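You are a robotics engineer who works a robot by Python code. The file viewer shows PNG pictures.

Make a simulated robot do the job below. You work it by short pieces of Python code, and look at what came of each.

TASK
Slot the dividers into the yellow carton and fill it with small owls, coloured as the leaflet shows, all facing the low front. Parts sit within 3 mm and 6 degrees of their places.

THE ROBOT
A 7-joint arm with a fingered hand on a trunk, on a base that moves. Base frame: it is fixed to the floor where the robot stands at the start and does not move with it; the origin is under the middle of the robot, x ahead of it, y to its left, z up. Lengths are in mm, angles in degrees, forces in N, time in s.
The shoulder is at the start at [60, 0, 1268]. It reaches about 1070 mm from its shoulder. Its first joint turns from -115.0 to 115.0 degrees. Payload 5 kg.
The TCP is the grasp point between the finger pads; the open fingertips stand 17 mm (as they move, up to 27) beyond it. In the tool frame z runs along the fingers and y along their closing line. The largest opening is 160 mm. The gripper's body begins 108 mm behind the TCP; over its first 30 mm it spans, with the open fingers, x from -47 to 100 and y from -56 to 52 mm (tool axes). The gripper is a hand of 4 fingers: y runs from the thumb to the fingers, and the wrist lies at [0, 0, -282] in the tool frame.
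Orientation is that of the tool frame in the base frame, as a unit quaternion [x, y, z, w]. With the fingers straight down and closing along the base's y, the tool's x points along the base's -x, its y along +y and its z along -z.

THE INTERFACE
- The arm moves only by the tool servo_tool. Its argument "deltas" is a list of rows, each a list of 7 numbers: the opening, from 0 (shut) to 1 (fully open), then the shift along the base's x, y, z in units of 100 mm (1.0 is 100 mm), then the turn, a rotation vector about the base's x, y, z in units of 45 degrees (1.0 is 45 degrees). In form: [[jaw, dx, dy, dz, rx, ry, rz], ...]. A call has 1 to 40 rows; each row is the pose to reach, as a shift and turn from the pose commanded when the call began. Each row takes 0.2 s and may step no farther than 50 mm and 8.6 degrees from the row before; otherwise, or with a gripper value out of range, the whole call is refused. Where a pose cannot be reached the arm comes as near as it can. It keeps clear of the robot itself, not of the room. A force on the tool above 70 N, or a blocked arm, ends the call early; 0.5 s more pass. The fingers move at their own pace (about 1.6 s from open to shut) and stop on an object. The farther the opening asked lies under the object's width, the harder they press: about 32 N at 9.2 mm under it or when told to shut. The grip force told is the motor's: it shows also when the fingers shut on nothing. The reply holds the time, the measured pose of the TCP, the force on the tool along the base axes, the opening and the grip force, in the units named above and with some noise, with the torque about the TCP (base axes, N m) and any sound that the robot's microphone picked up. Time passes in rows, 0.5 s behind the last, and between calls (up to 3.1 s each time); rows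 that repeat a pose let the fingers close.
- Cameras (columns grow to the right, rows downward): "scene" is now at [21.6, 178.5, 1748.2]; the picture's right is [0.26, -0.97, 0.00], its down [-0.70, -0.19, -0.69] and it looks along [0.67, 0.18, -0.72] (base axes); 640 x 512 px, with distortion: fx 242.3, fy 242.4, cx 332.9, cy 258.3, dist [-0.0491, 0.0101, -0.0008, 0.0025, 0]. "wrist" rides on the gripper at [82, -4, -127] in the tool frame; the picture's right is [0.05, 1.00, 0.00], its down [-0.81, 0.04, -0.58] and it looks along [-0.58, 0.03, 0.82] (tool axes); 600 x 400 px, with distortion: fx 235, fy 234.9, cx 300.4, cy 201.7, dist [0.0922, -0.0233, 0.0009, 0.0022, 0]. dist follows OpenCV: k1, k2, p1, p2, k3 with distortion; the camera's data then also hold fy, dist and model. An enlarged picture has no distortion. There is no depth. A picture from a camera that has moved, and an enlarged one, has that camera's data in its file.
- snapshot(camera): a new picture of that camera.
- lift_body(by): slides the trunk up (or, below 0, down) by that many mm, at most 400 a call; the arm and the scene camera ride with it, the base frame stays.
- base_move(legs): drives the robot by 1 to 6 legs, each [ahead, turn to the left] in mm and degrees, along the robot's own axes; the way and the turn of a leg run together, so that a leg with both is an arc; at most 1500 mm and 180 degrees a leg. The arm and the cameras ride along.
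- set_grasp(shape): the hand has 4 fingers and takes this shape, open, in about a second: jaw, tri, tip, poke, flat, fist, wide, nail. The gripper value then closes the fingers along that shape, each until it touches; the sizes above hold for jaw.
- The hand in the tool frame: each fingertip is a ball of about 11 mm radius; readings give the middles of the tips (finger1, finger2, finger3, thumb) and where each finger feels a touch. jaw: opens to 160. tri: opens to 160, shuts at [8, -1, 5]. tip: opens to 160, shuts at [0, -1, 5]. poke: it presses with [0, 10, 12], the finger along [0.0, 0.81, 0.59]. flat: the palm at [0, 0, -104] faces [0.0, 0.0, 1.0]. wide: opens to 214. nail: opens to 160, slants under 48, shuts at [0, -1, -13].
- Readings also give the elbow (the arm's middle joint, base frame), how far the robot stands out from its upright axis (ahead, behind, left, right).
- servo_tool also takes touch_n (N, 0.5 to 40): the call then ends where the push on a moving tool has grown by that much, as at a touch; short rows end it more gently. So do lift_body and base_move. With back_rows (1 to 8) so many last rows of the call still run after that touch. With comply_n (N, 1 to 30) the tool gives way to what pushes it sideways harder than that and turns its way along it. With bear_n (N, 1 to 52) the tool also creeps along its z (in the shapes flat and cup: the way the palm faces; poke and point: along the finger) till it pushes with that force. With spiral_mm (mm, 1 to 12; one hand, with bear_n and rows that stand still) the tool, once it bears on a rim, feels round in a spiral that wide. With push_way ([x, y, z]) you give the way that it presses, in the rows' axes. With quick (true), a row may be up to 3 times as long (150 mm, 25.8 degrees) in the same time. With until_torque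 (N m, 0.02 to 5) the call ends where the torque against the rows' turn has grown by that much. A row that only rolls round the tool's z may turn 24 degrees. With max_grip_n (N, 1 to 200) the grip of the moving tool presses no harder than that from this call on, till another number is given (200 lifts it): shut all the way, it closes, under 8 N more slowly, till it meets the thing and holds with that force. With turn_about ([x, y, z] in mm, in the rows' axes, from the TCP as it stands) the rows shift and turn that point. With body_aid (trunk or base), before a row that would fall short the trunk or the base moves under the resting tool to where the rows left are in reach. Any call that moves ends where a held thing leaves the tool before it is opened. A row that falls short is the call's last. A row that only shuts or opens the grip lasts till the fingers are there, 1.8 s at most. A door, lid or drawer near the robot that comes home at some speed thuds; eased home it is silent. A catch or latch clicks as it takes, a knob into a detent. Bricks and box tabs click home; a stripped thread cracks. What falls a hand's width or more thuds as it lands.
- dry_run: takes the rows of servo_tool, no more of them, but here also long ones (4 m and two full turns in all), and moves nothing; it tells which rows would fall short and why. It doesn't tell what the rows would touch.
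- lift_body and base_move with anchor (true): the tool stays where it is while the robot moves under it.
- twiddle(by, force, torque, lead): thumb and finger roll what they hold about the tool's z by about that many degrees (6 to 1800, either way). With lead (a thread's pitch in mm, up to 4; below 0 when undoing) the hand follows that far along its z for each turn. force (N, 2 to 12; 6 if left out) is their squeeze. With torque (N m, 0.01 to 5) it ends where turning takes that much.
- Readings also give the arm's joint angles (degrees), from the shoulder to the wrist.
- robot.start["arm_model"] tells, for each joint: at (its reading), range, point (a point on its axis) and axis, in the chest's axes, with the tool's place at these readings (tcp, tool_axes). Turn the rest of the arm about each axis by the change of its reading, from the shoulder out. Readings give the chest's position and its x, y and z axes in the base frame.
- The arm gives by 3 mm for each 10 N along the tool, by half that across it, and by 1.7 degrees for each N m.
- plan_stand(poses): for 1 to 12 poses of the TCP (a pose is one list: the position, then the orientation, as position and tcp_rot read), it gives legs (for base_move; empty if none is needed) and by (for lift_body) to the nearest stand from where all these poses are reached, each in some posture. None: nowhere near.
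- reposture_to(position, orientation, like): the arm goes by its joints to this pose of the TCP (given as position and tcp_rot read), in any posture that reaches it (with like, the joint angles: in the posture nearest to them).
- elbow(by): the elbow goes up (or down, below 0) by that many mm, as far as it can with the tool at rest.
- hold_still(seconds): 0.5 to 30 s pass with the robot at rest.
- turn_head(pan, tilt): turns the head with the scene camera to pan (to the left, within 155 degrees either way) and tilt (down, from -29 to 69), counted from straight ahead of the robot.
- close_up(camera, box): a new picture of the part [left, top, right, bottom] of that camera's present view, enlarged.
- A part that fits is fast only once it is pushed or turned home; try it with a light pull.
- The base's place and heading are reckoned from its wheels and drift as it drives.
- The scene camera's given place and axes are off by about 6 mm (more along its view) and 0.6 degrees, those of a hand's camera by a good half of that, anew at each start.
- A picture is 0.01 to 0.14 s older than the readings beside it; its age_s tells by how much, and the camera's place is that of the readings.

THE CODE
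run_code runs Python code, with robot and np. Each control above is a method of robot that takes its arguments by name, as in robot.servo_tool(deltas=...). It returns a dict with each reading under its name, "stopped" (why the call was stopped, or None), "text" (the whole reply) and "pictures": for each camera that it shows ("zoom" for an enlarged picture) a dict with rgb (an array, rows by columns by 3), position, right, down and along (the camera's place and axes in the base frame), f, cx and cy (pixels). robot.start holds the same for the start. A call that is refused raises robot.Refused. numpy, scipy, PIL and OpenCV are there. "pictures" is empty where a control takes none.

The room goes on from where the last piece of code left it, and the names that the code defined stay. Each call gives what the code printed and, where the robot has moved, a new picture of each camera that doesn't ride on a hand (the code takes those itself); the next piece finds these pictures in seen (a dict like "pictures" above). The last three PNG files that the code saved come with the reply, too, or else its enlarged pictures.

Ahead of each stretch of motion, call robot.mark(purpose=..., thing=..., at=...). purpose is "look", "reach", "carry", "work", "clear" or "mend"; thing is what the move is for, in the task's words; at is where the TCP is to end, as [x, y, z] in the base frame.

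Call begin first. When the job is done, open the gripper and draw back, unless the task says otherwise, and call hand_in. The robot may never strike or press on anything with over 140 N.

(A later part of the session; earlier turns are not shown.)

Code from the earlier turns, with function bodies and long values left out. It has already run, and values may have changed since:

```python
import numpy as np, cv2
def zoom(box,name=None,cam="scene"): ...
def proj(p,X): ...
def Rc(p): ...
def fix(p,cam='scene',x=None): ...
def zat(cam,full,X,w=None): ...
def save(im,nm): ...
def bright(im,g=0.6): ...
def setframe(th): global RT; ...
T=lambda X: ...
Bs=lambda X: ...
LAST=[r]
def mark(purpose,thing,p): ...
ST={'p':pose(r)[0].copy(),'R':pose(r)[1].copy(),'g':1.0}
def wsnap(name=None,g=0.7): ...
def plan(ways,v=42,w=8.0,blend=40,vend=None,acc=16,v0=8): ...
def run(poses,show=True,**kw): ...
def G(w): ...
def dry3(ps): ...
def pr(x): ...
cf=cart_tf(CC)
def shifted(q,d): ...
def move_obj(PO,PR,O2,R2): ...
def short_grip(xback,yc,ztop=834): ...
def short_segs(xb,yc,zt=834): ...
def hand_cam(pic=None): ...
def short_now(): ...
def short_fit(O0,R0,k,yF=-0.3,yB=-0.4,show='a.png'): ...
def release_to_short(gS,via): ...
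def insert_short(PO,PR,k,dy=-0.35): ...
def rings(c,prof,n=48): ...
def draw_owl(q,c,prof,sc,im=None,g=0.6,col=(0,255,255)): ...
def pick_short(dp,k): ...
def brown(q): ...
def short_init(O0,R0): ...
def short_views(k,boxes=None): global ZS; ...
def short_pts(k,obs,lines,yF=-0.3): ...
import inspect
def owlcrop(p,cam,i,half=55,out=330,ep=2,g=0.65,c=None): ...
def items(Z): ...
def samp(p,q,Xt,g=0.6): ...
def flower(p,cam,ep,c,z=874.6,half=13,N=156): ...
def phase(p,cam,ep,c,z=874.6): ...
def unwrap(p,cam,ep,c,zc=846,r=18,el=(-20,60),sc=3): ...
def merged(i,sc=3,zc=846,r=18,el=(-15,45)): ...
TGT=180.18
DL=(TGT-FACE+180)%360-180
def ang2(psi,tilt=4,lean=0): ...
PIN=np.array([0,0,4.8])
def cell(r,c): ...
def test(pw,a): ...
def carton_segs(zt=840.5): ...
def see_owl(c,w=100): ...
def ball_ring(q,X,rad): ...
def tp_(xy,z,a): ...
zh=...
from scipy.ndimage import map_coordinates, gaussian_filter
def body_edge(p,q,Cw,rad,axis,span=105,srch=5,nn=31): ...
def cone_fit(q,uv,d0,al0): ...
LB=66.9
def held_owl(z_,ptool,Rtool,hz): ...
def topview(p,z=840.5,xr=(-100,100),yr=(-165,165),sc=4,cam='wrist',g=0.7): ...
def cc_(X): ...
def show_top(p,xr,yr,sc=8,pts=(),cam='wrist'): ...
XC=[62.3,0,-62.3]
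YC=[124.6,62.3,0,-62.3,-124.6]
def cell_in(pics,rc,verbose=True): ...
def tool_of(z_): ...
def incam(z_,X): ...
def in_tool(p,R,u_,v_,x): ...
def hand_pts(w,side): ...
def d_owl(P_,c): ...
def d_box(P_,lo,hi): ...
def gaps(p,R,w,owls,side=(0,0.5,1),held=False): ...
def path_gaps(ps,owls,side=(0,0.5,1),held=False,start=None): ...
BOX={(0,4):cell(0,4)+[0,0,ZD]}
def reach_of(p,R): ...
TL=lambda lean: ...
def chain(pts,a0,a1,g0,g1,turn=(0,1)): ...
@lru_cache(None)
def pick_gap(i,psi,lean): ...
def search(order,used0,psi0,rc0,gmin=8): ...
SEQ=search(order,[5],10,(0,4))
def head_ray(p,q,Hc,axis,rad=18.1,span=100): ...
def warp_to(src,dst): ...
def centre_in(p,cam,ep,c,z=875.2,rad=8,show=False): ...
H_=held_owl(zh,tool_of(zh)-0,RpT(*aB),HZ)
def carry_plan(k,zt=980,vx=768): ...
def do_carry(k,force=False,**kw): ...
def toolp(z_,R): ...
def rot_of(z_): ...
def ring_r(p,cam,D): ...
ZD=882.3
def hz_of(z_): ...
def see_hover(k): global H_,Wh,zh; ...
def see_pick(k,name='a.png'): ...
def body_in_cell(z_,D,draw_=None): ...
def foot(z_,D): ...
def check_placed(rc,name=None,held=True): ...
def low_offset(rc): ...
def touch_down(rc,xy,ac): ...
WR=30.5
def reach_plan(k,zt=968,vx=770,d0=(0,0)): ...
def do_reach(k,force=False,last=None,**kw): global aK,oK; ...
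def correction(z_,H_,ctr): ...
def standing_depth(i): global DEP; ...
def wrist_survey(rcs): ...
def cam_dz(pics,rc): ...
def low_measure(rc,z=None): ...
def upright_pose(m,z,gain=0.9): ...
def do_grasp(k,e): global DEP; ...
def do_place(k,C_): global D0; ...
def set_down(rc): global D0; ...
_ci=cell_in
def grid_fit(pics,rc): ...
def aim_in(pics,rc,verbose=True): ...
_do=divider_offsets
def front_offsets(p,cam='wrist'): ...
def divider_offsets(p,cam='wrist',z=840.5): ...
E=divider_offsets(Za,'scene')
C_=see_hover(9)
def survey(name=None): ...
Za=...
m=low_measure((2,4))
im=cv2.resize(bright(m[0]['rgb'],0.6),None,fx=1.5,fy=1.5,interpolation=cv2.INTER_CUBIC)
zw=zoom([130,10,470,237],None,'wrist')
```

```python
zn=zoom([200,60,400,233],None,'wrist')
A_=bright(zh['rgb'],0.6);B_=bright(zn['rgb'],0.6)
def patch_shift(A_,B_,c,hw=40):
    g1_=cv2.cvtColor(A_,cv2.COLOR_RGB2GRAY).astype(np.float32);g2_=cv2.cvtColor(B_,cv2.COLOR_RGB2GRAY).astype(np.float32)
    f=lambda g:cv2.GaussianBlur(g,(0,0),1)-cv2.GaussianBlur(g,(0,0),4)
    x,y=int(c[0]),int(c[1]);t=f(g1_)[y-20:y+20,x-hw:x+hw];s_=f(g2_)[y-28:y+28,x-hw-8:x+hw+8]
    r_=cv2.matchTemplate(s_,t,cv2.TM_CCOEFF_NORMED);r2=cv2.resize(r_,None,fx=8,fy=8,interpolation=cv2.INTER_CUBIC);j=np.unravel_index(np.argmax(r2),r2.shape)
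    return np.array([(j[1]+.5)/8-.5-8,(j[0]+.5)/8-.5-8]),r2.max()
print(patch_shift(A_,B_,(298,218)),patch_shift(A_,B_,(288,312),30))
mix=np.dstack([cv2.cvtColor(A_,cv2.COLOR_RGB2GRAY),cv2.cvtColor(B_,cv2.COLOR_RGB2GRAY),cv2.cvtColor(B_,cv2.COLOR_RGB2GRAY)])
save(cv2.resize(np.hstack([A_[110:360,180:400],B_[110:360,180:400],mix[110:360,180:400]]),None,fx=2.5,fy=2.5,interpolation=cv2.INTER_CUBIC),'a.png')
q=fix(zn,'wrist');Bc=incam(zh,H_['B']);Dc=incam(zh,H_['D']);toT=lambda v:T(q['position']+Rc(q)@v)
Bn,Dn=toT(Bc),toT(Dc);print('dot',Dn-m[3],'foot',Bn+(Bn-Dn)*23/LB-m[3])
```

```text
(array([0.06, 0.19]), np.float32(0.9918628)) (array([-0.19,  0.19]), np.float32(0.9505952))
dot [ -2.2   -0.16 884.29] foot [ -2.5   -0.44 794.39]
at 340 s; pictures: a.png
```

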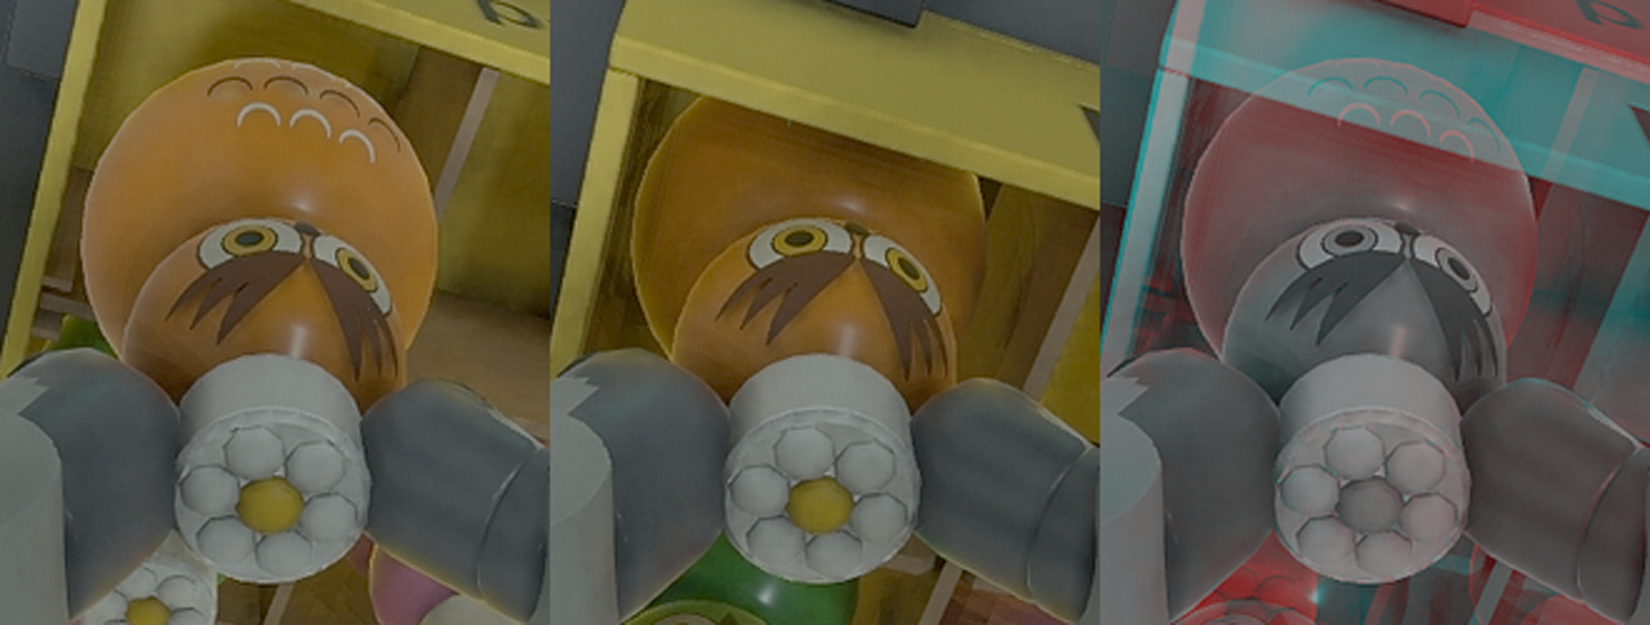

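```python
def low_measure(rc):
    z_=zoom([200,60,400,233],None,'wrist');zw=zoom([130,10,470,237],None,'wrist');q=fix(z_,'wrist');toT=lambda v:T(q['position']+Rc(q)@v)
    Bc=incam(zh,H_['B']);Dc=incam(zh,H_['D']);pz=tool_of(z_)+ST['R']@PIN
    D=centre_in(z_,'wrist',2,pz,z=pz[2]+hz_of(z_));B=toT(Bc);Ft=B+(B-toT(Dc))*23/LB
    hc=proj(fix(zh,'wrist'),Bs(H_['D']+(H_['B']-H_['D'])*29.2/LB))[0]
    sh,cor=patch_shift(bright(zh['rgb'],0.6),bright(z_['rgb'],0.6),hc+[0,-45],50)
    ctr,off=aim_in([z_,zw],rc,False);F2,B2,n_,res=foot(z_,D);dz=cam_dz([z_,zw],rc)
    same=np.linalg.norm(sh)<0.9 and np.linalg.norm(D-toT(Dc))<0.6
    if not same: Ft=F2
    print('low: dot',(D-ctr)[:2].round(1),'foot',(Ft-ctr)[:2].round(1),'(outline',(F2-ctr)[:2].round(1),') head shift',sh.round(1),'%.2f'%cor,'dot z %.1f'%D[2],'grid dz %.1f (%d)'%dz,'frame',np.round(off,1))
    return z_,D,Ft,ctr,same or (n_>=25 and res<0.3 and np.linalg.norm((Ft-D)[:2])<5),dz[0]
g_=ST['g'];p0_=ST['p'].copy();mark("mend","orange owl",p0_+[2.2,0.3,0])
r=run([(p0_+[1.4,0.2,0.6],ST['R'],g_,ST['a']),(p0_+[2.2,0.3,0],ST['R'],g_,ST['a'])],show=False);m=low_measure((2,4))
e_=None
if m[4] and np.linalg.norm((m[2]-m[3])[:2])<1.4:
    BOX[(2,4)]=cell(2,4)+[0,0,ZD]
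    e_=do_reach(10)
    if e_ is not None: Za=survey()
```

```text
low: dot [0.5 0.3] foot [-0.3 -0.3] (outline [ 1.6 -0.4] ) head shift [0.1 0.2] 0.99 dot z 883.8 grid dz -0.8 (35) frame [-0.4 -1.4]
[(2.7, (2, 4), [663.0, -41.0, 890.0]), (38.3, (1, 4), [663.0, -41.0, 890.0]), (42.6, (1, 2), [663.0, -41.0, 890.0]), (54.4, 10, [773.0, -454.0, 946.0])]
22 every row is in reach
t 346.9 p [ 802.97 -563.5   873.  ] psi -75.5 z [ 0.05  0.01 -1.  ] F [ 0.19 -0.46 -0.1 ] w 33.0 gf 0.1 stop: None
  q [57.0, 64.4, 32.7, 81.3, -53.6, 51.4, -39.3] tips [[29.2, 125.0, -14.9], [1.0, 26.6, 5.8], [-30.2, 125.5, -15.2], [-0.5, -29.1, 3.6]] {}
owl 8 dot-pinch (tool x,y) [-0.6 -0.4] height 5.6 dot-OT [ 0.3 -0.5] phase -0.2 cam [ -3.3  -2.3 148.9]
scene frame [ 0.  -0.4]
(0, 0) [ 0.7 -1.9] 1.2 | (0, 1) [ 0.1 -0.5] 1.5 | (0, 2) [-0.4  0.5] -0.6 | (0, 3) [1.1 0.4] 1.9 | (0, 4) [-0.6  1. ] 0.8
(1, 0) [-0.7  0. ] 1.1 | (1, 1) [ 0.4 -1.8] -0.9 | (1, 2) [0.5 0.8] 0.7 | (1, 3) [-1.2 -1.4] 0.4 | (1, 4) [-1.1 -0.5] -1.5
(2, 4) [-0.9  0.9] 1.2
at 347 s; pictures: scene, a.png
```

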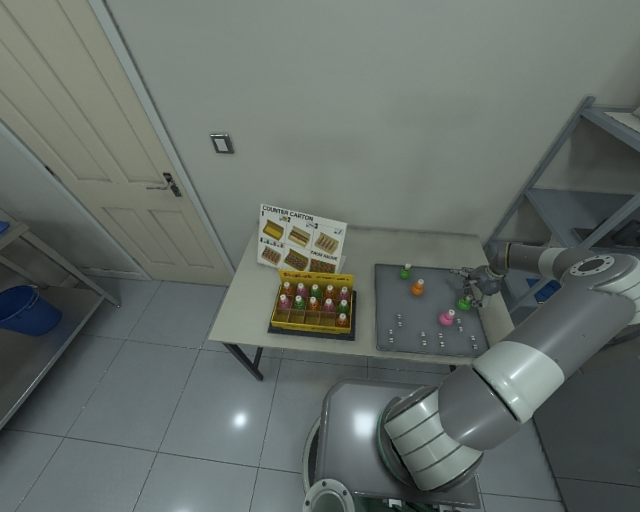

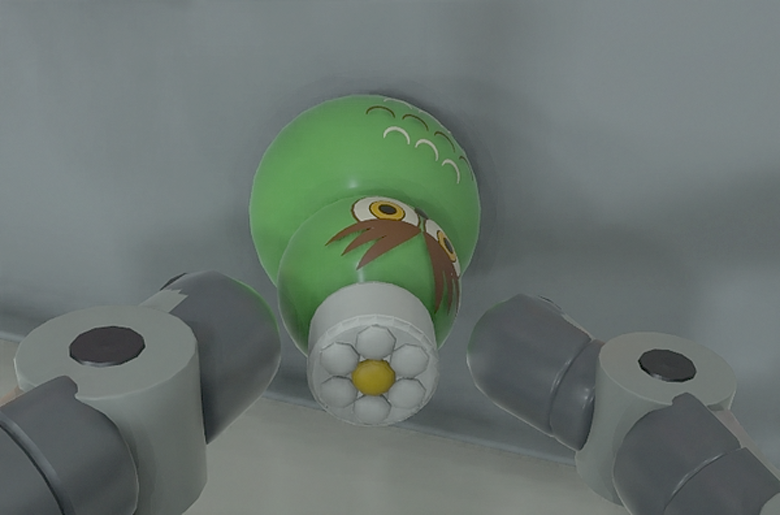

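```python
print(LAST[0]['elbow'],T(LAST[0]['elbow']))
exec(inspect.getsource(aim_in).replace('0.9*R[:,0]-0.2*R[:,1]','0.4*R[:,0]'))
C_=None
if do_grasp(10,e_): C_=do_carry(10)
```

```text
[672.3, -166.4, 1401.0] [ 489.14 -490.32 1401.  ]
depth: by height 148.9, by uprightness 149.7 [ 0.27 -0.54]
t 348.2 p [ 802.76 -563.85  872.9 ] psi -75.5 z [ 0.05  0.01 -1.  ] F [-0.29  0.88 -0.4 ] w 20.0 gf 12.1 stop: None
  q [57.0, 64.4, 32.7, 81.3, -53.6, 51.4, -39.3] tips [[29.9, 113.9, -6.0], [-0.2, 18.2, 5.3], [-29.9, 113.6, -5.7], [-0.1, -22.2, 4.1]] {'mean force': [0.07, 0.0, -0.23], 'touch': [None, [-0.3, 9.4, 4.9], None, [0.1, -12.0, 4.4]]}
held
[(13.7, (2, 4), [678.0, -41.0, 988.0]), (20.6, (1, 3), [664.0, 21.0, 939.0]), (26.0, (1, 4), [678.0, -41.0, 988.0]), (35.1, 10, [776.0, -454.0, 986.0])]
22 every row is in reach
t 353.1 p [663.22  22.39 938.2 ] psi 30.2 z [-0.03  0.05 -1.  ] F [ 0.09 -0.05  0.2 ] w 20.0 gf 11.7 stop: None
  q [17.2, 49.8, 52.3, 121.8, -72.3, 46.7, -56.2] tips [[30.1, 94.0, 3.5], [-0.2, 18.2, 5.3], [-29.8, 94.6, 3.9], [0.0, -21.5, 3.9]] {'touch': [None, [0.4, 10.5, 5.2], None, [-0.3, -11.9, 3.6]]}
R 26.44 res 0.10 n 31 yaw -2.8 lean [ 1.4 -1. ] B-cell [0.3 2.2] frame [ 0.7 -0.3] dot cam [ -3.8  -1.8 149.3]
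  turn [-1.1 -1.2  2.8] shift [-1.6 -0.9  0. ]
at 353 s; pictures: scene, b.png
```

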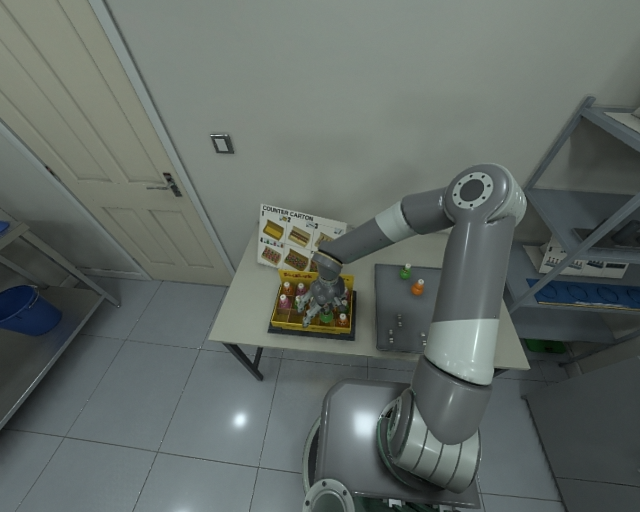

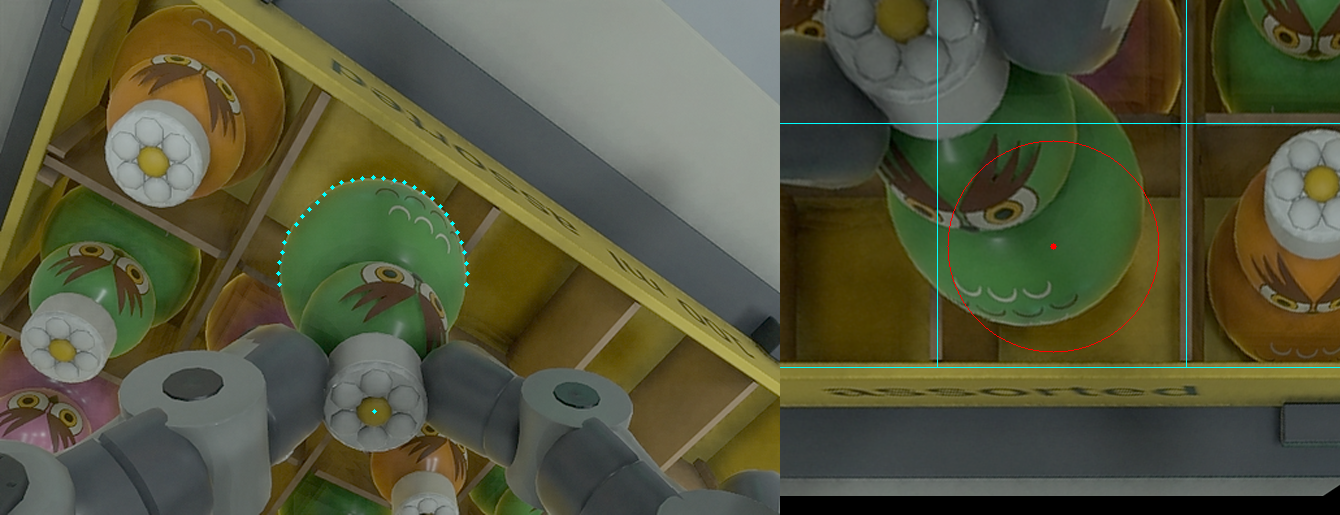

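```python
_sd=inspect.getsource(set_down).replace("    if lean<=1.5 and","    p2[:2]=ST['p'][:2]+0.85*(p2[:2]-ST['p'][:2])\n    if lean<=1.5 and");exec(_sd)
e_=None
if do_place(10,C_):
    e_=do_reach(11,d0=D0)
    if e_ is not None: Za=survey()
```

```text
[(18.2, (2, 4), [662.0, 20.0, 888.0]), (31.1, (1, 3), [662.0, 20.0, 888.0])]
low: dot [-0.7 -0.4] foot [ 0.9 -3. ] (outline [ 0.9 -3. ] ) head shift [-0.4 -0.4] 0.98 dot z 887.9 grid dz -1.5 (45) frame [0.9 0.8]
low: dot [-0.7  1.1] foot [0.  0.2] (outline [0.  0.2] ) head shift [-0.4 -0.4] 0.96 dot z 884.1 grid dz -1.5 (49) frame [-0.6  0.5]
yaw 1.9 F [ 0.4  0.2 -0.4]
[(3.0, (2, 3), [662.0, 21.0, 889.0]), (15.5, (2, 4), [662.0, 21.0, 889.0]), (29.6, (1, 3), [662.0, 21.0, 889.0]), (31.6, (1, 4), [662.0, 21.0, 889.0])]
23 every row is in reach
t 361.9 p [ 724.2  -471.92  872.8 ] psi -72.6 z [ 0.05  0.02 -1.  ] F [0.24 0.2  0.2 ] w 33.9 gf 0.1 stop: None
  q [57.6, 53.7, 30.6, 106.6, -55.6, 35.6, -23.3] tips [[30.4, 123.9, -15.4], [-0.2, 27.1, 6.5], [-30.0, 125.3, -15.3], [-0.6, -28.9, 4.3]] {}
owl 10 dot-pinch (tool x,y) [0.3 0.3] height 6.4 dot-OT [0.4 0.3] phase 0.3 cam [ -2.6  -2.4 147.7]
scene frame [ 0.1 -0.6]
(0, 0) [ 0.7 -1.7] 0.8 | (0, 1) [ 0.1 -0.3] 1.6 | (0, 2) [-0.5  0.6] -0.0 | (0, 3) [1.1 0.5] 1.7 | (0, 4) [-0.7  1.1] 0.5
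(1, 0) [-0.7  0.3] 1.0 | (1, 1) [ 0.5 -1.7] -1.2 | (1, 2) [0.4 0.9] 1.0 | (1, 3) [-1.2 -1.3] 0.5 | (1, 4) [-1.1 -0.3] -1.6
(2, 3) [-1.2 -0.2] 0.8 | (2, 4) [-1.  1.] 1.7
at 362 s; pictures: scene, c.png, a.png
```

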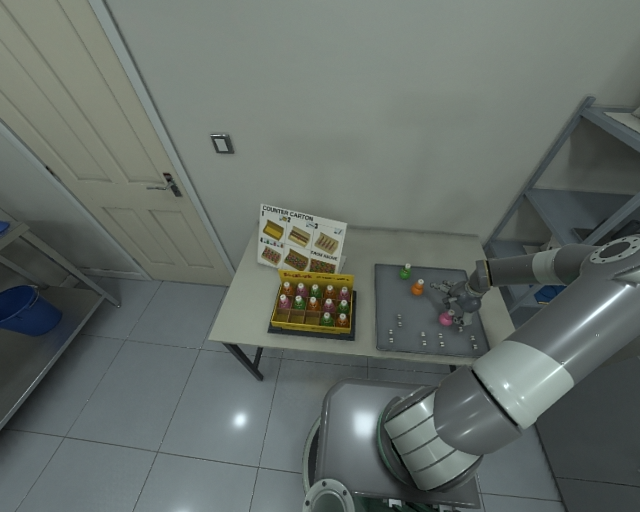

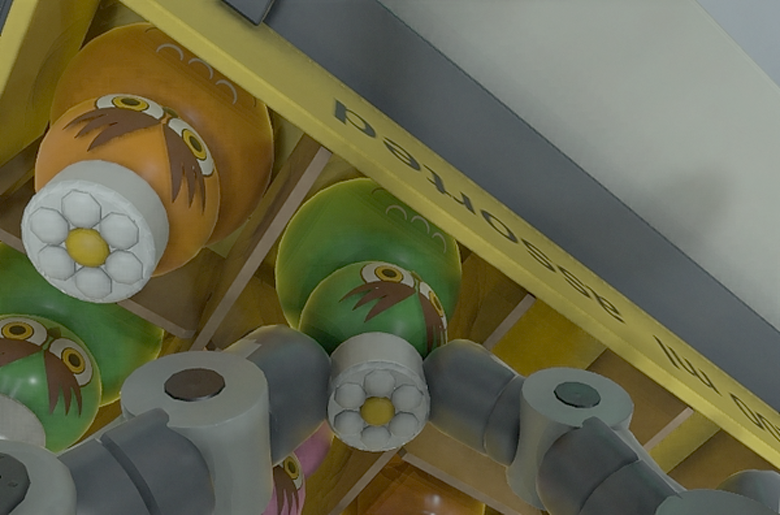

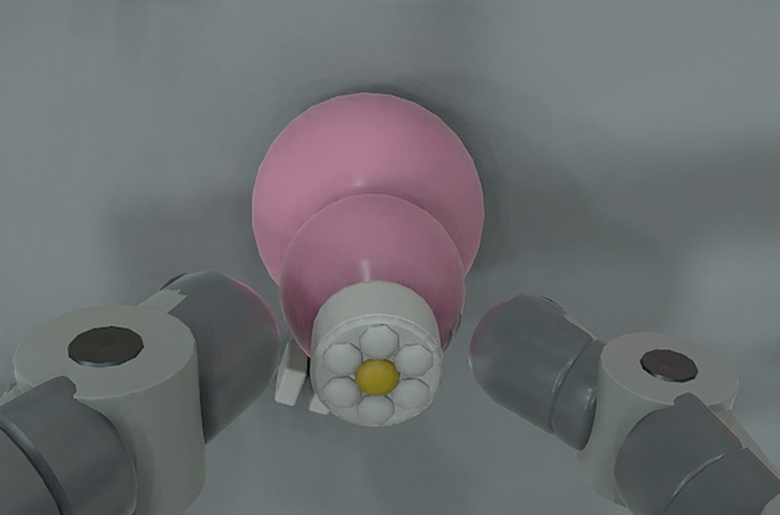

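```python
C_=None
if do_grasp(11,e_): C_=do_carry(11)
```

```text
depth: by height 147.7, by uprightness 146.9 [-0.19 -1.04]
t 363.2 p [ 724.2  -471.92  872.9 ] psi -72.6 z [ 0.05  0.02 -1.  ] F [ 0.5   0.05 -0.1 ] w 18.5 gf 11.2 stop: None
  q [57.6, 53.7, 30.6, 106.6, -55.6, 35.5, -23.3] tips [[30.2, 115.8, -7.8], [-0.5, 17.8, 5.8], [-29.7, 114.7, -6.8], [0.4, -21.8, 4.4]] {'mean force': [0.01, -0.13, 0.12], 'touch': [None, [0.5, 10.3, 6.4], None, [0.4, -11.8, 3.7]]}
held
[(13.2, (2, 3), [669.0, 31.0, 987.0]), (14.0, (2, 4), [676.0, -31.0, 988.0]), (20.6, (1, 2), [663.0, 84.0, 939.0]), (27.1, (1, 4), [678.0, -47.0, 988.0])]
25 every row is in reach
t 368.8 p [662.89  84.06 937.  ] psi 150.2 z [-0.03 -0.04 -1.  ] F [0.05 0.67 0.  ] w 18.5 gf 12.1 stop: None
  q [-28.2, 38.7, 9.7, 113.5, -23.0, 36.7, 158.0] tips [[30.0, 96.1, 4.3], [-0.5, 17.8, 5.8], [-30.0, 96.0, 4.7], [0.4, -21.8, 4.4]] {'touch': [None, [-0.4, 9.6, 5.1], None, [0.0, -13.2, 5.3]]}
R 26.43 res 0.07 n 31 yaw 0.7 lean [-0.2  0.4] B-cell [-0.6  0.2] frame [-0.4  0.1] dot cam [ -3.8  -1.8 147.3]
  turn [ 0.3 -0.  -0.7] shift [ 0.6 -0.5 -0. ]
at 369 s; pictures: scene, b.png
```

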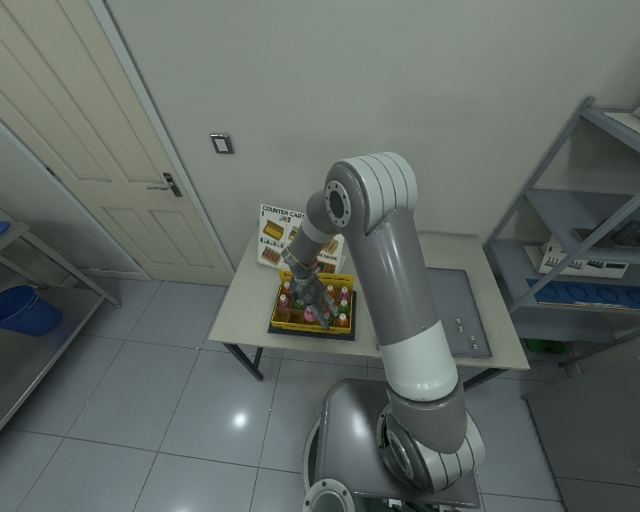

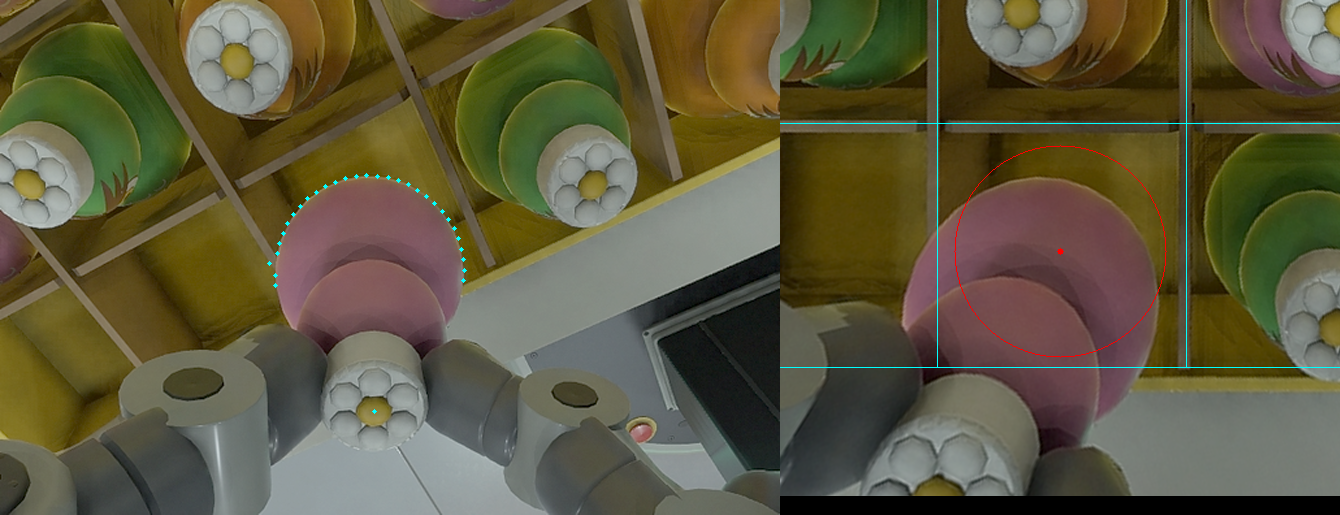

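```python
wrist_survey(sorted(BOX))
e_=None
if do_place(11,C_):
    e_=do_reach(12,d0=D0)
    if e_ is not None: Za=survey()
```

```text
(0, 0) [ 0.9 -1.4] yaw -0.3 slope [0.28 0.89]
  (0, 1) [ 0.4 -0.3] yaw 0.8 slope [0.28 0.55]
  (1, 0) [-0.8  0.5] yaw 1.1 slope [-0.08  0.9 ]
  (1, 1) [ 0.2 -1.6] yaw -1.3 slope [-0.07  0.54]
  (1, 2) [0.3 0.4] yaw 0.1 slope [-0.07  0.21]
  (1, 3) [-1.3 -1.8] yaw 1.1 slope [-0.08 -0.16]
  (2, 3) [-1.5 -0.7] yaw 1.1 slope [-0.43 -0.15]
  (2, 4) [-1.2 -0. ] yaw 0.4 slope [-0.43 -0.5 ]
[(13.9, (2, 4), [664.0, 84.0, 888.0]), (18.0, (2, 3), [664.0, 84.0, 888.0])]
low: dot [1.  0.9] foot [1.1 0. ] (outline [ 1. -0.] ) head shift [-0.1 -0.2] 0.96 dot z 889.8 grid dz -2.2 (42) frame [ 0.3 -0.8]
low: dot [-0.1 -0.8] foot [-0.  -1.6] (outline [ 0.  -1.8] ) head shift [ 0.1 -0.2] 0.96 dot z 884.3 grid dz -1.5 (39) frame [0.5 1.7]
yaw -0.3 F [ 0.4 -0.8  0.3]
[(2.9, (2, 2), [663.0, 83.0, 888.0]), (16.8, (2, 3), [663.0, 83.0, 888.0]), (18.0, (2, 4), [663.0, 83.0, 888.0]), (29.4, (1, 2), [663.0, 83.0, 888.0])]
21 every row is in reach
t 377.1 p [ 863.13 -366.27  873.5 ] psi -166.6 z [ 0.01 -0.05 -1.  ] F [ 0.75 -0.11  1.1 ] w 32.7 gf 0.0 stop: None
  q [20.5, 56.3, 7.8, 88.0, -26.3, 41.5, 62.2] tips [[29.2, 124.5, -14.3], [0.2, 27.5, 6.9], [-30.1, 124.0, -14.7], [0.0, -28.7, 4.0]] {}
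owl 6 dot-pinch (tool x,y) [0.2 0.4] height 5.5 dot-OT [1. 1.] phase -0.6 cam [ -1.8  -3.6 148.5]
scene frame [ 0.2 -0.6]
(0, 0) [ 0.6 -1.7] 1.1 | (0, 1) [ 0.  -0.4] 1.6 | (0, 2) [-0.5  0.7] 0.6 | (0, 3) [1.1 0.6] 2.4 | (0, 4) [-0.5  1.2] 0.9
(1, 0) [-0.7  0.3] 0.7 | (1, 1) [ 0.5 -1.7] -1.0 | (1, 2) [0.4 0.9] 0.2 | (1, 3) [-1.3 -1.3] 0.3 | (1, 4) [-1.2 -0.4] -1.8
(2, 2) [-0.5 -0.4] 1.4 | (2, 3) [-1.1 -0.2] 1.7 | (2, 4) [-0.8  1. ] 0.9
at 377 s; pictures: scene, c.png, a.png
```

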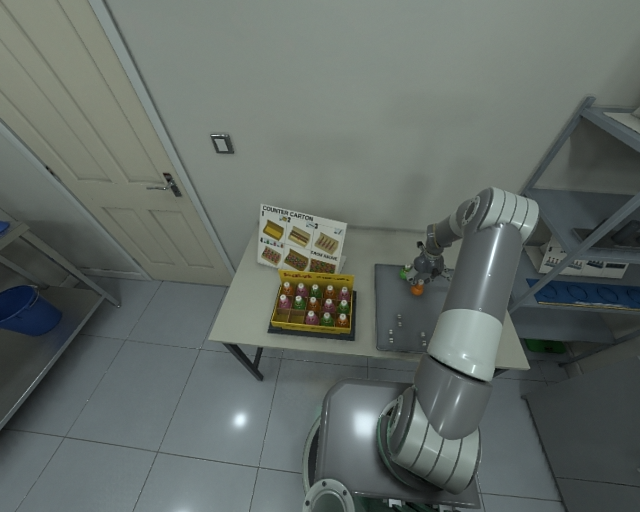

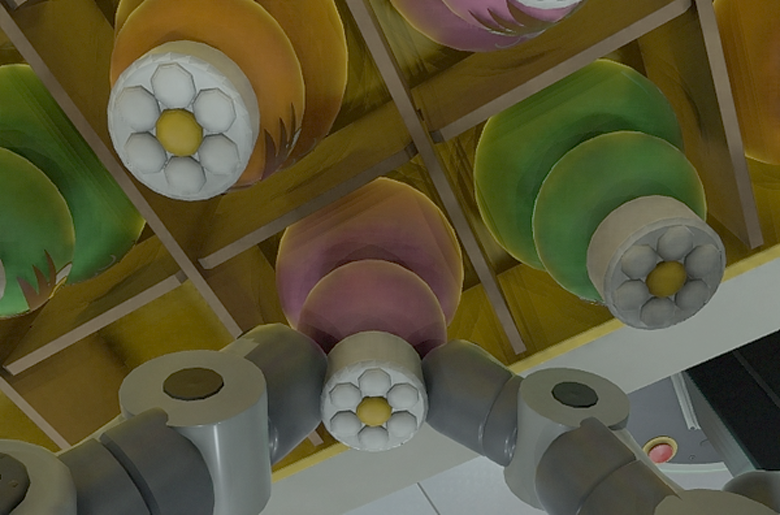

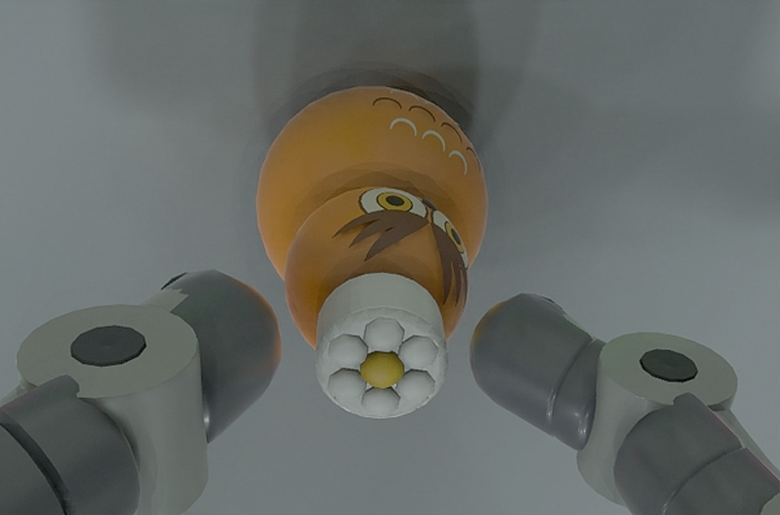

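```python
C_=None
if do_grasp(12,e_): C_=do_carry(12,vx=740)
```

```text
depth: by height 148.5, by uprightness 149.8 [ 0.3  -0.55]
t 378.4 p [ 863.28 -366.6   873.4 ] psi -166.6 z [ 0.01 -0.05 -1.  ] F [-0.57  0.22  0.7 ] w 19.1 gf 11.7 stop: None
  q [20.5, 56.3, 7.8, 88.0, -26.3, 41.5, 62.3] tips [[30.0, 112.0, -4.9], [0.4, 18.5, 5.8], [-30.2, 111.5, -4.8], [0.5, -21.1, 4.0]] {'mean force': [0.06, 0.22, 0.0], 'touch': [None, [0.2, 10.7, 4.4], None, [1.2, -10.8, 3.7]]}
held
[(13.7, (2, 2), [679.0, 94.0, 987.0]), (14.0, (1, 4), [717.0, -35.0, 988.0]), (15.9, (1, 3), [701.0, 19.0, 988.0]), (19.1, (2, 3), [698.0, 30.0, 988.0])]
32 every row is in reach
t 385.8 p [660.89 145.69 938.3 ] psi 30.2 z [-0.03  0.05 -1.  ] F [-0.17  0.69  0.5 ] w 19.4 gf 12.2 stop: None
  q [-2.4, 52.1, 47.4, 109.4, -65.4, 49.4, -53.3] tips [[30.5, 98.2, 3.5], [0.4, 18.5, 5.8], [-29.9, 94.5, 4.3], [0.2, -21.3, 4.1]] {'touch': [None, [-0.5, 11.3, 5.7], None, [0.1, -10.5, 4.1]]}
R 26.11 res 0.15 n 31 yaw -1.0 lean [ 1.4 -0.2] B-cell [-2.9  0.1] frame [ 0.4 -0.2] dot cam [ -3.2  -3.2 149.1]
  turn [-0.3 -1.1  1. ] shift [1.6 0.3 0. ]
at 386 s; pictures: scene, b.png
```

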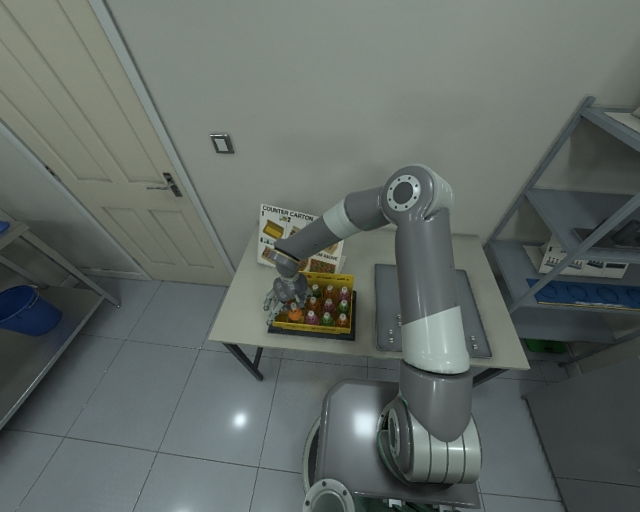

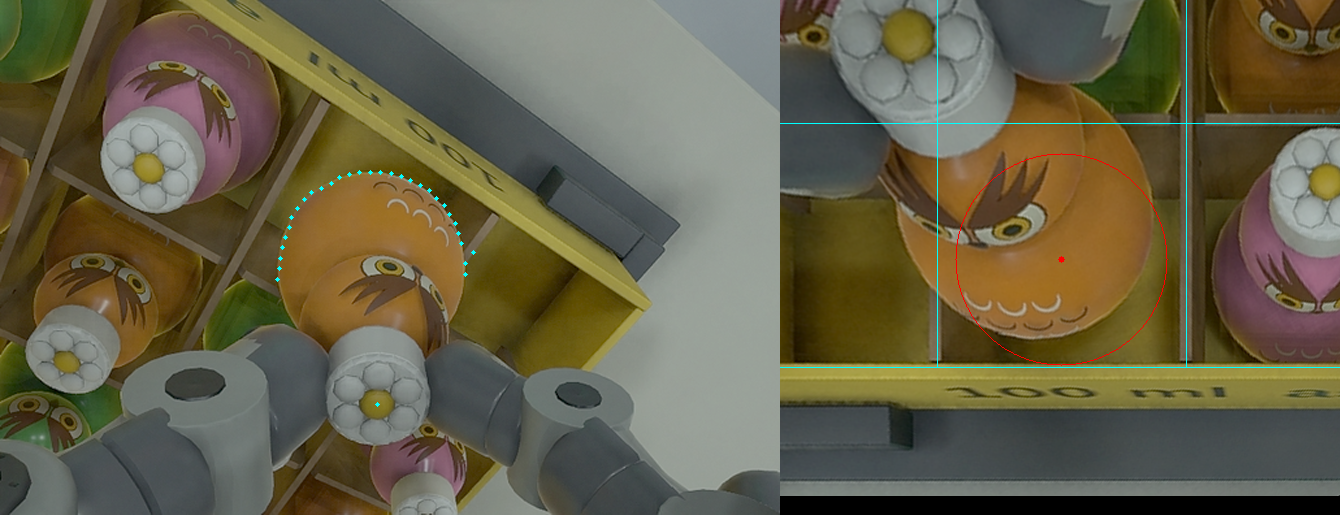

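```python
SEQ[13]=((2,0),1,round(45-DL[1],1),45,0)
e_=None
if do_place(12,C_):
    e_=do_reach(13,d0=D0,vx=760)
    if e_ is not None: Za=survey()
```

```text
[(19.5, (2, 2), [665.0, 146.0, 888.0]), (28.4, (1, 1), [665.0, 146.0, 888.0])]
low: dot [1.8 0.1] foot [ 1.8 -0.1] (outline [ 2.8 -0.2] ) head shift [-0.1 -0.1] 0.99 dot z 888.9 grid dz -1.6 (38) frame [1.8 0.1]
low: dot [-0.4 -0.2] foot [-0.5 -0.7] (outline [ 0.3 -0.9] ) head shift [0.2 0.2] 0.98 dot z 882.5 grid dz -1.4 (35) frame [-0.1  0.8]
yaw 0.1 F [-0.6 -0.7  0.3]
[(2.5, (2, 1), [663.0, 146.0, 889.0]), (15.6, (2, 2), [663.0, 146.0, 889.0]), (26.4, 'header', [820.0, -171.0, 963.0]), (29.1, (1, 1), [663.0, 146.0, 889.0])]
22 every row is in reach
t 394.6 p [ 947.82 -320.73  873.7 ] psi 0.9 z [ 0.    0.06 -1.  ] F [-0.26  0.16 -1.1 ] w 33.0 gf 0.1 stop: None
  q [31.6, 72.1, 37.4, 66.4, -58.2, 64.0, -99.5] tips [[29.7, 122.6, -13.2], [-0.2, 27.1, 7.1], [-30.4, 125.4, -14.9], [0.2, -28.9, 3.7]] {}
owl 1 dot-pinch (tool x,y) [-0.5  0.2] height 5.5 dot-OT [ 1.4 -0.2] phase 0.6 cam [ -3.5  -2.9 148.9]
scene frame [ 0.2 -0.8]
(0, 0) [ 0.6 -1.6] 1.2 | (0, 1) [-0.  -0.2] 1.0 | (0, 2) [-0.5  0.8] 0.1 | (0, 3) [1.  0.7] 2.4 | (0, 4) [-0.7  1.3] 0.5
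(1, 0) [-0.7  0.3] 1.0 | (1, 1) [ 0.3 -1.5] -0.8 | (1, 2) [0.4 1.1] 0.2 | (1, 3) [-1.3 -1. ] -0.1 | (1, 4) [-1.2 -0.3] -2.5
(2, 1) [-0.5 -0.4] -1.6 | (2, 2) [-0.5 -0.3] 0.8 | (2, 3) [-1.2  0. ] 1.6 | (2, 4) [-0.8  1.1] 0.6
at 395 s; pictures: scene, c.png, a.png
```

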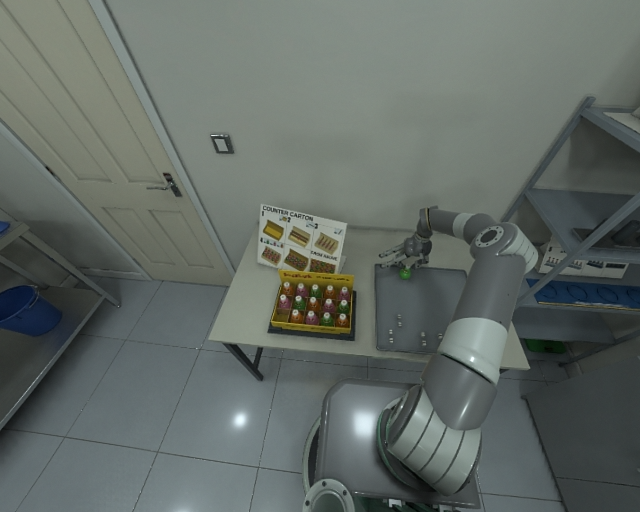

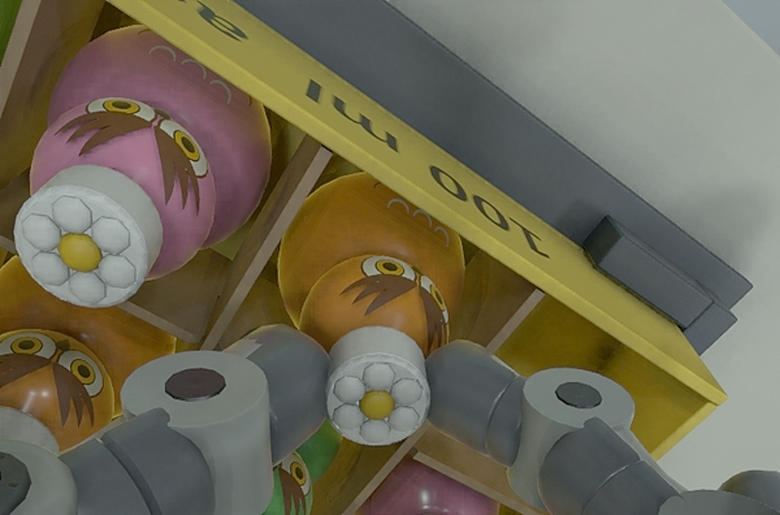

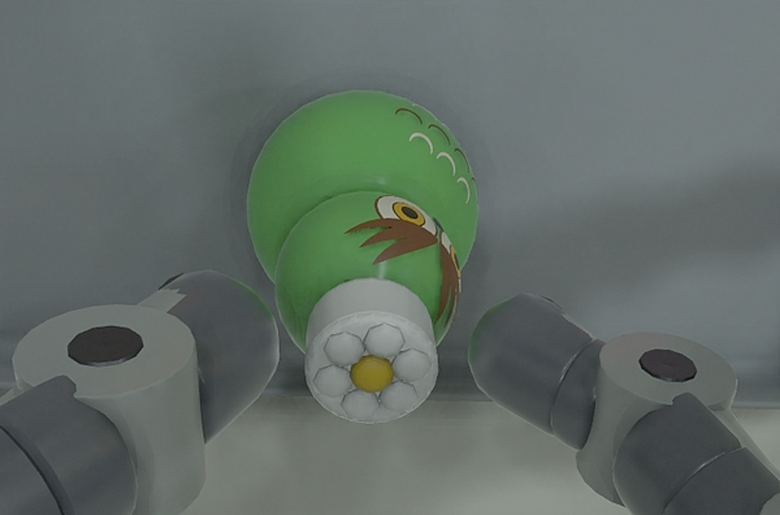

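```python
C_=None
if do_grasp(13,e_): C_=do_carry(13,vx=760)
```

```text
depth: by height 148.9, by uprightness 147.9 [-0.01 -0.85]
t 395.9 p [ 947.9  -320.78  873.8 ] psi 0.9 z [ 0.    0.06 -1.  ] F [-0.02 -0.22 -0.1 ] w 19.4 gf 12.7 stop: None
  q [31.6, 72.0, 37.4, 66.4, -58.2, 64.0, -99.5] tips [[30.1, 111.1, -2.6], [0.7, 18.3, 6.4], [-29.4, 112.9, -5.4], [0.1, -22.3, 2.5]] {'mean force': [0.04, -0.12, 0.24], 'touch': [None, [-0.2, 9.8, 5.2], None, [0.5, -11.7, 4.4]]}
held
[(13.8, (1, 3), [718.0, 28.0, 988.0]), (13.8, (2, 1), [682.0, 145.0, 987.0]), (14.2, (1, 4), [736.0, -31.0, 988.0]), (16.0, (1, 2), [700.0, 86.0, 988.0])]
22 every row is in reach
t 400.8 p [663.5  208.74 938.5 ] psi 44.9 z [-0.04  0.04 -1.  ] F [-0.17  0.1   0.1 ] w 19.6 gf 12.2 stop: None
  q [-8.9, 57.2, 48.8, 100.0, -67.0, 56.1, -68.6] tips [[29.6, 95.1, 4.2], [0.7, 18.3, 6.4], [-29.9, 95.8, 5.0], [0.1, -22.3, 2.5]] {'touch': [None, [0.5, 10.3, 5.7], None, [0.7, -11.8, 4.3]]}
R 26.19 res 0.14 n 31 yaw -0.3 lean [0.8 0.1] B-cell [ 0.7 -0.2] frame [0.2 0.8] dot cam [ -3.9  -2.2 148.4]
  turn [-0.1 -0.6  0.3] shift [-1.3  0.3 -0. ]
at 401 s; pictures: scene, b.png
```

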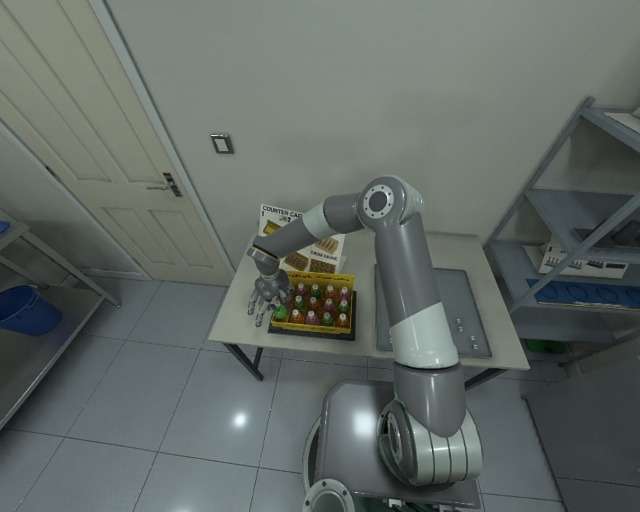

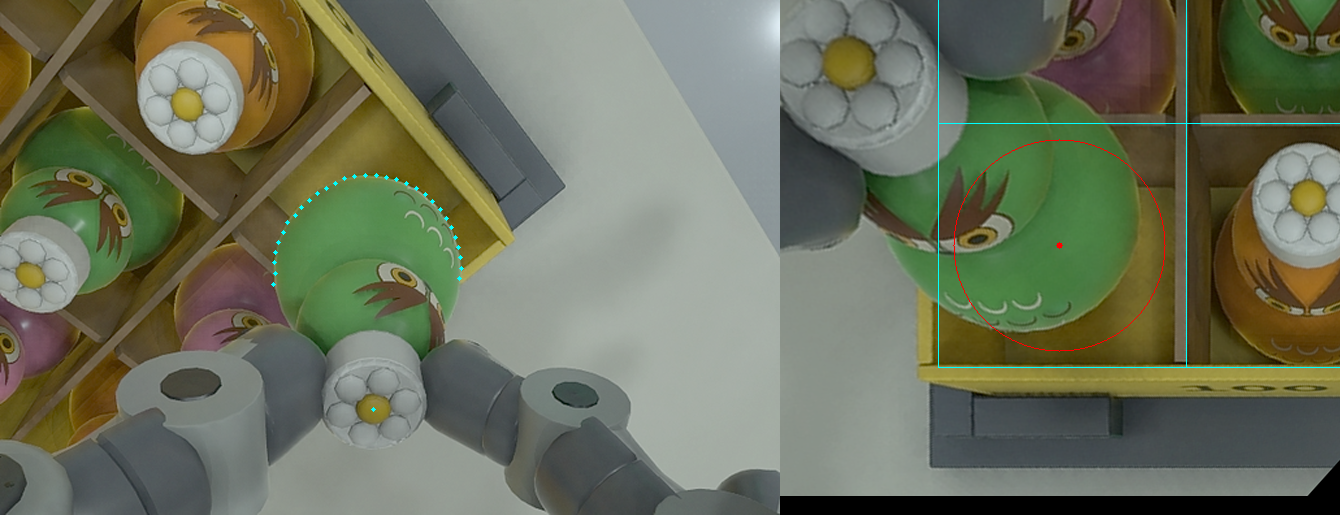

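```python
ok=do_place(13,C_);print(ok);wrist_survey([rc for rc in sorted(BOX) if rc!=(2,0)])
```

```text
[(24.0, (2, 1), [662.0, 209.0, 888.0]), (25.1, (1, 0), [662.0, 209.0, 888.0])]
low: dot [-0.1  0.2] foot [-0.5 -0.5] (outline [-0.1 -0.6] ) head shift [0.2 0.2] 0.99 dot z 889.7 grid dz -2.5 (25) frame [ 1.5 -1.2]
low: dot [ 0.7 -0.1] foot [ 0.2 -0.9] (outline [ 0.7 -1. ] ) head shift [0.1 0.2] 0.98 dot z 883.8 grid dz -2.0 (27) frame [0.4 0.9]
yaw 0.8 F [-0.1 -0.6 -0.2]
True
  (0, 1) [ 1.  -0.1] yaw 1.0 slope [1.46 0.02]
  (1, 0) [-0.1  0.9] yaw 0.4 slope [0.95 0.53]
  (1, 1) [ 1.  -1.6] yaw -1.1 slope [0.96 0.01]
  (2, 1) [-0.2 -0.7] yaw -1.5 slope [0.45 0.01]
at 403 s; pictures: scene, c.png
```

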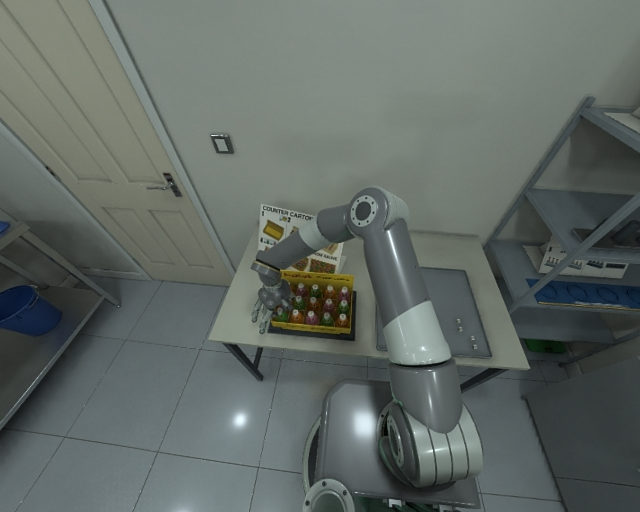

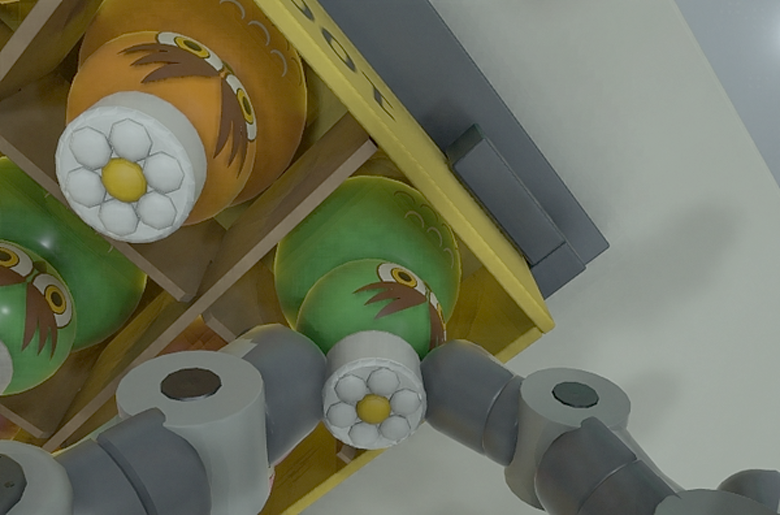

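```python
p0_=ST['p'].copy();a0_=ST['a'].copy();pre=[(p0_,ST['R'],G(WR),a0_)]
gs=ST['g'];ST['g']=G(WR);pe=np.array([645,225,1040.])
ps=plan([(p0_+[D0[0],D0[1],36],a0_,G(WR),14),(p0_+[-4,4,70],a0_,G(50),20),(pe,a0_,1.0,20)],v=24,blend=18);ST['g']=gs
print(path_gaps(ps,BOX))
if dry3(pre+ps):
    mark("clear","green owl",pe);run(pre,show=False);r=run(ps,max_grip_n=200)
    Za=survey('a.png');wsnap('b.png')
```

```text
[(2.8, (2, 0), [662.0, 209.0, 888.0]), (22.1, (2, 1), [662.0, 209.0, 888.0]), (22.3, (1, 0), [662.0, 209.0, 888.0]), (29.7, (1, 1), [662.0, 209.0, 888.0])]
11 every row is in reach
t 407.3 p [ 644.4   225.08 1040.1 ] psi 45.4 z [-0.03  0.04 -1.  ] F [ 0.58 -0.    0.  ] w 133.5 gf 0.1 stop: None
  q [-7.6, 48.0, 55.4, 100.3, -62.0, 65.5, -73.4] tips [[29.9, 125.5, -14.8], [0.3, 83.6, 6.4], [-28.9, 123.9, -16.0], [-0.7, -83.7, 5.0]] {}
scene frame [ 0.1 -0.9]
(0, 0) [-0.6 -1.2] -9.3 | (0, 1) [-0.  0.] 0.7 | (0, 2) [-0.6  0.8] -0.5 | (0, 3) [1.  0.8] 1.3 | (0, 4) [-0.7  1.4] 0.8
(1, 0) [-0.7  0.5] 0.7 | (1, 1) [ 0.4 -1.4] -0.5 | (1, 2) [0.3 1.2] 0.4 | (1, 3) [-1.3 -0.9] 0.2 | (1, 4) [-1.2 -0.1] -2.2
(2, 0) [0.4 0.1] 0.7 | (2, 1) [-0.6 -0.3] -1.7 | (2, 2) [-0.6 -0.1] 0.9 | (2, 3) [-1.2  0.1] 1.7 | (2, 4) [-1.   1.1] 1.5
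at 408 s; pictures: scene, a.png, b.png
```

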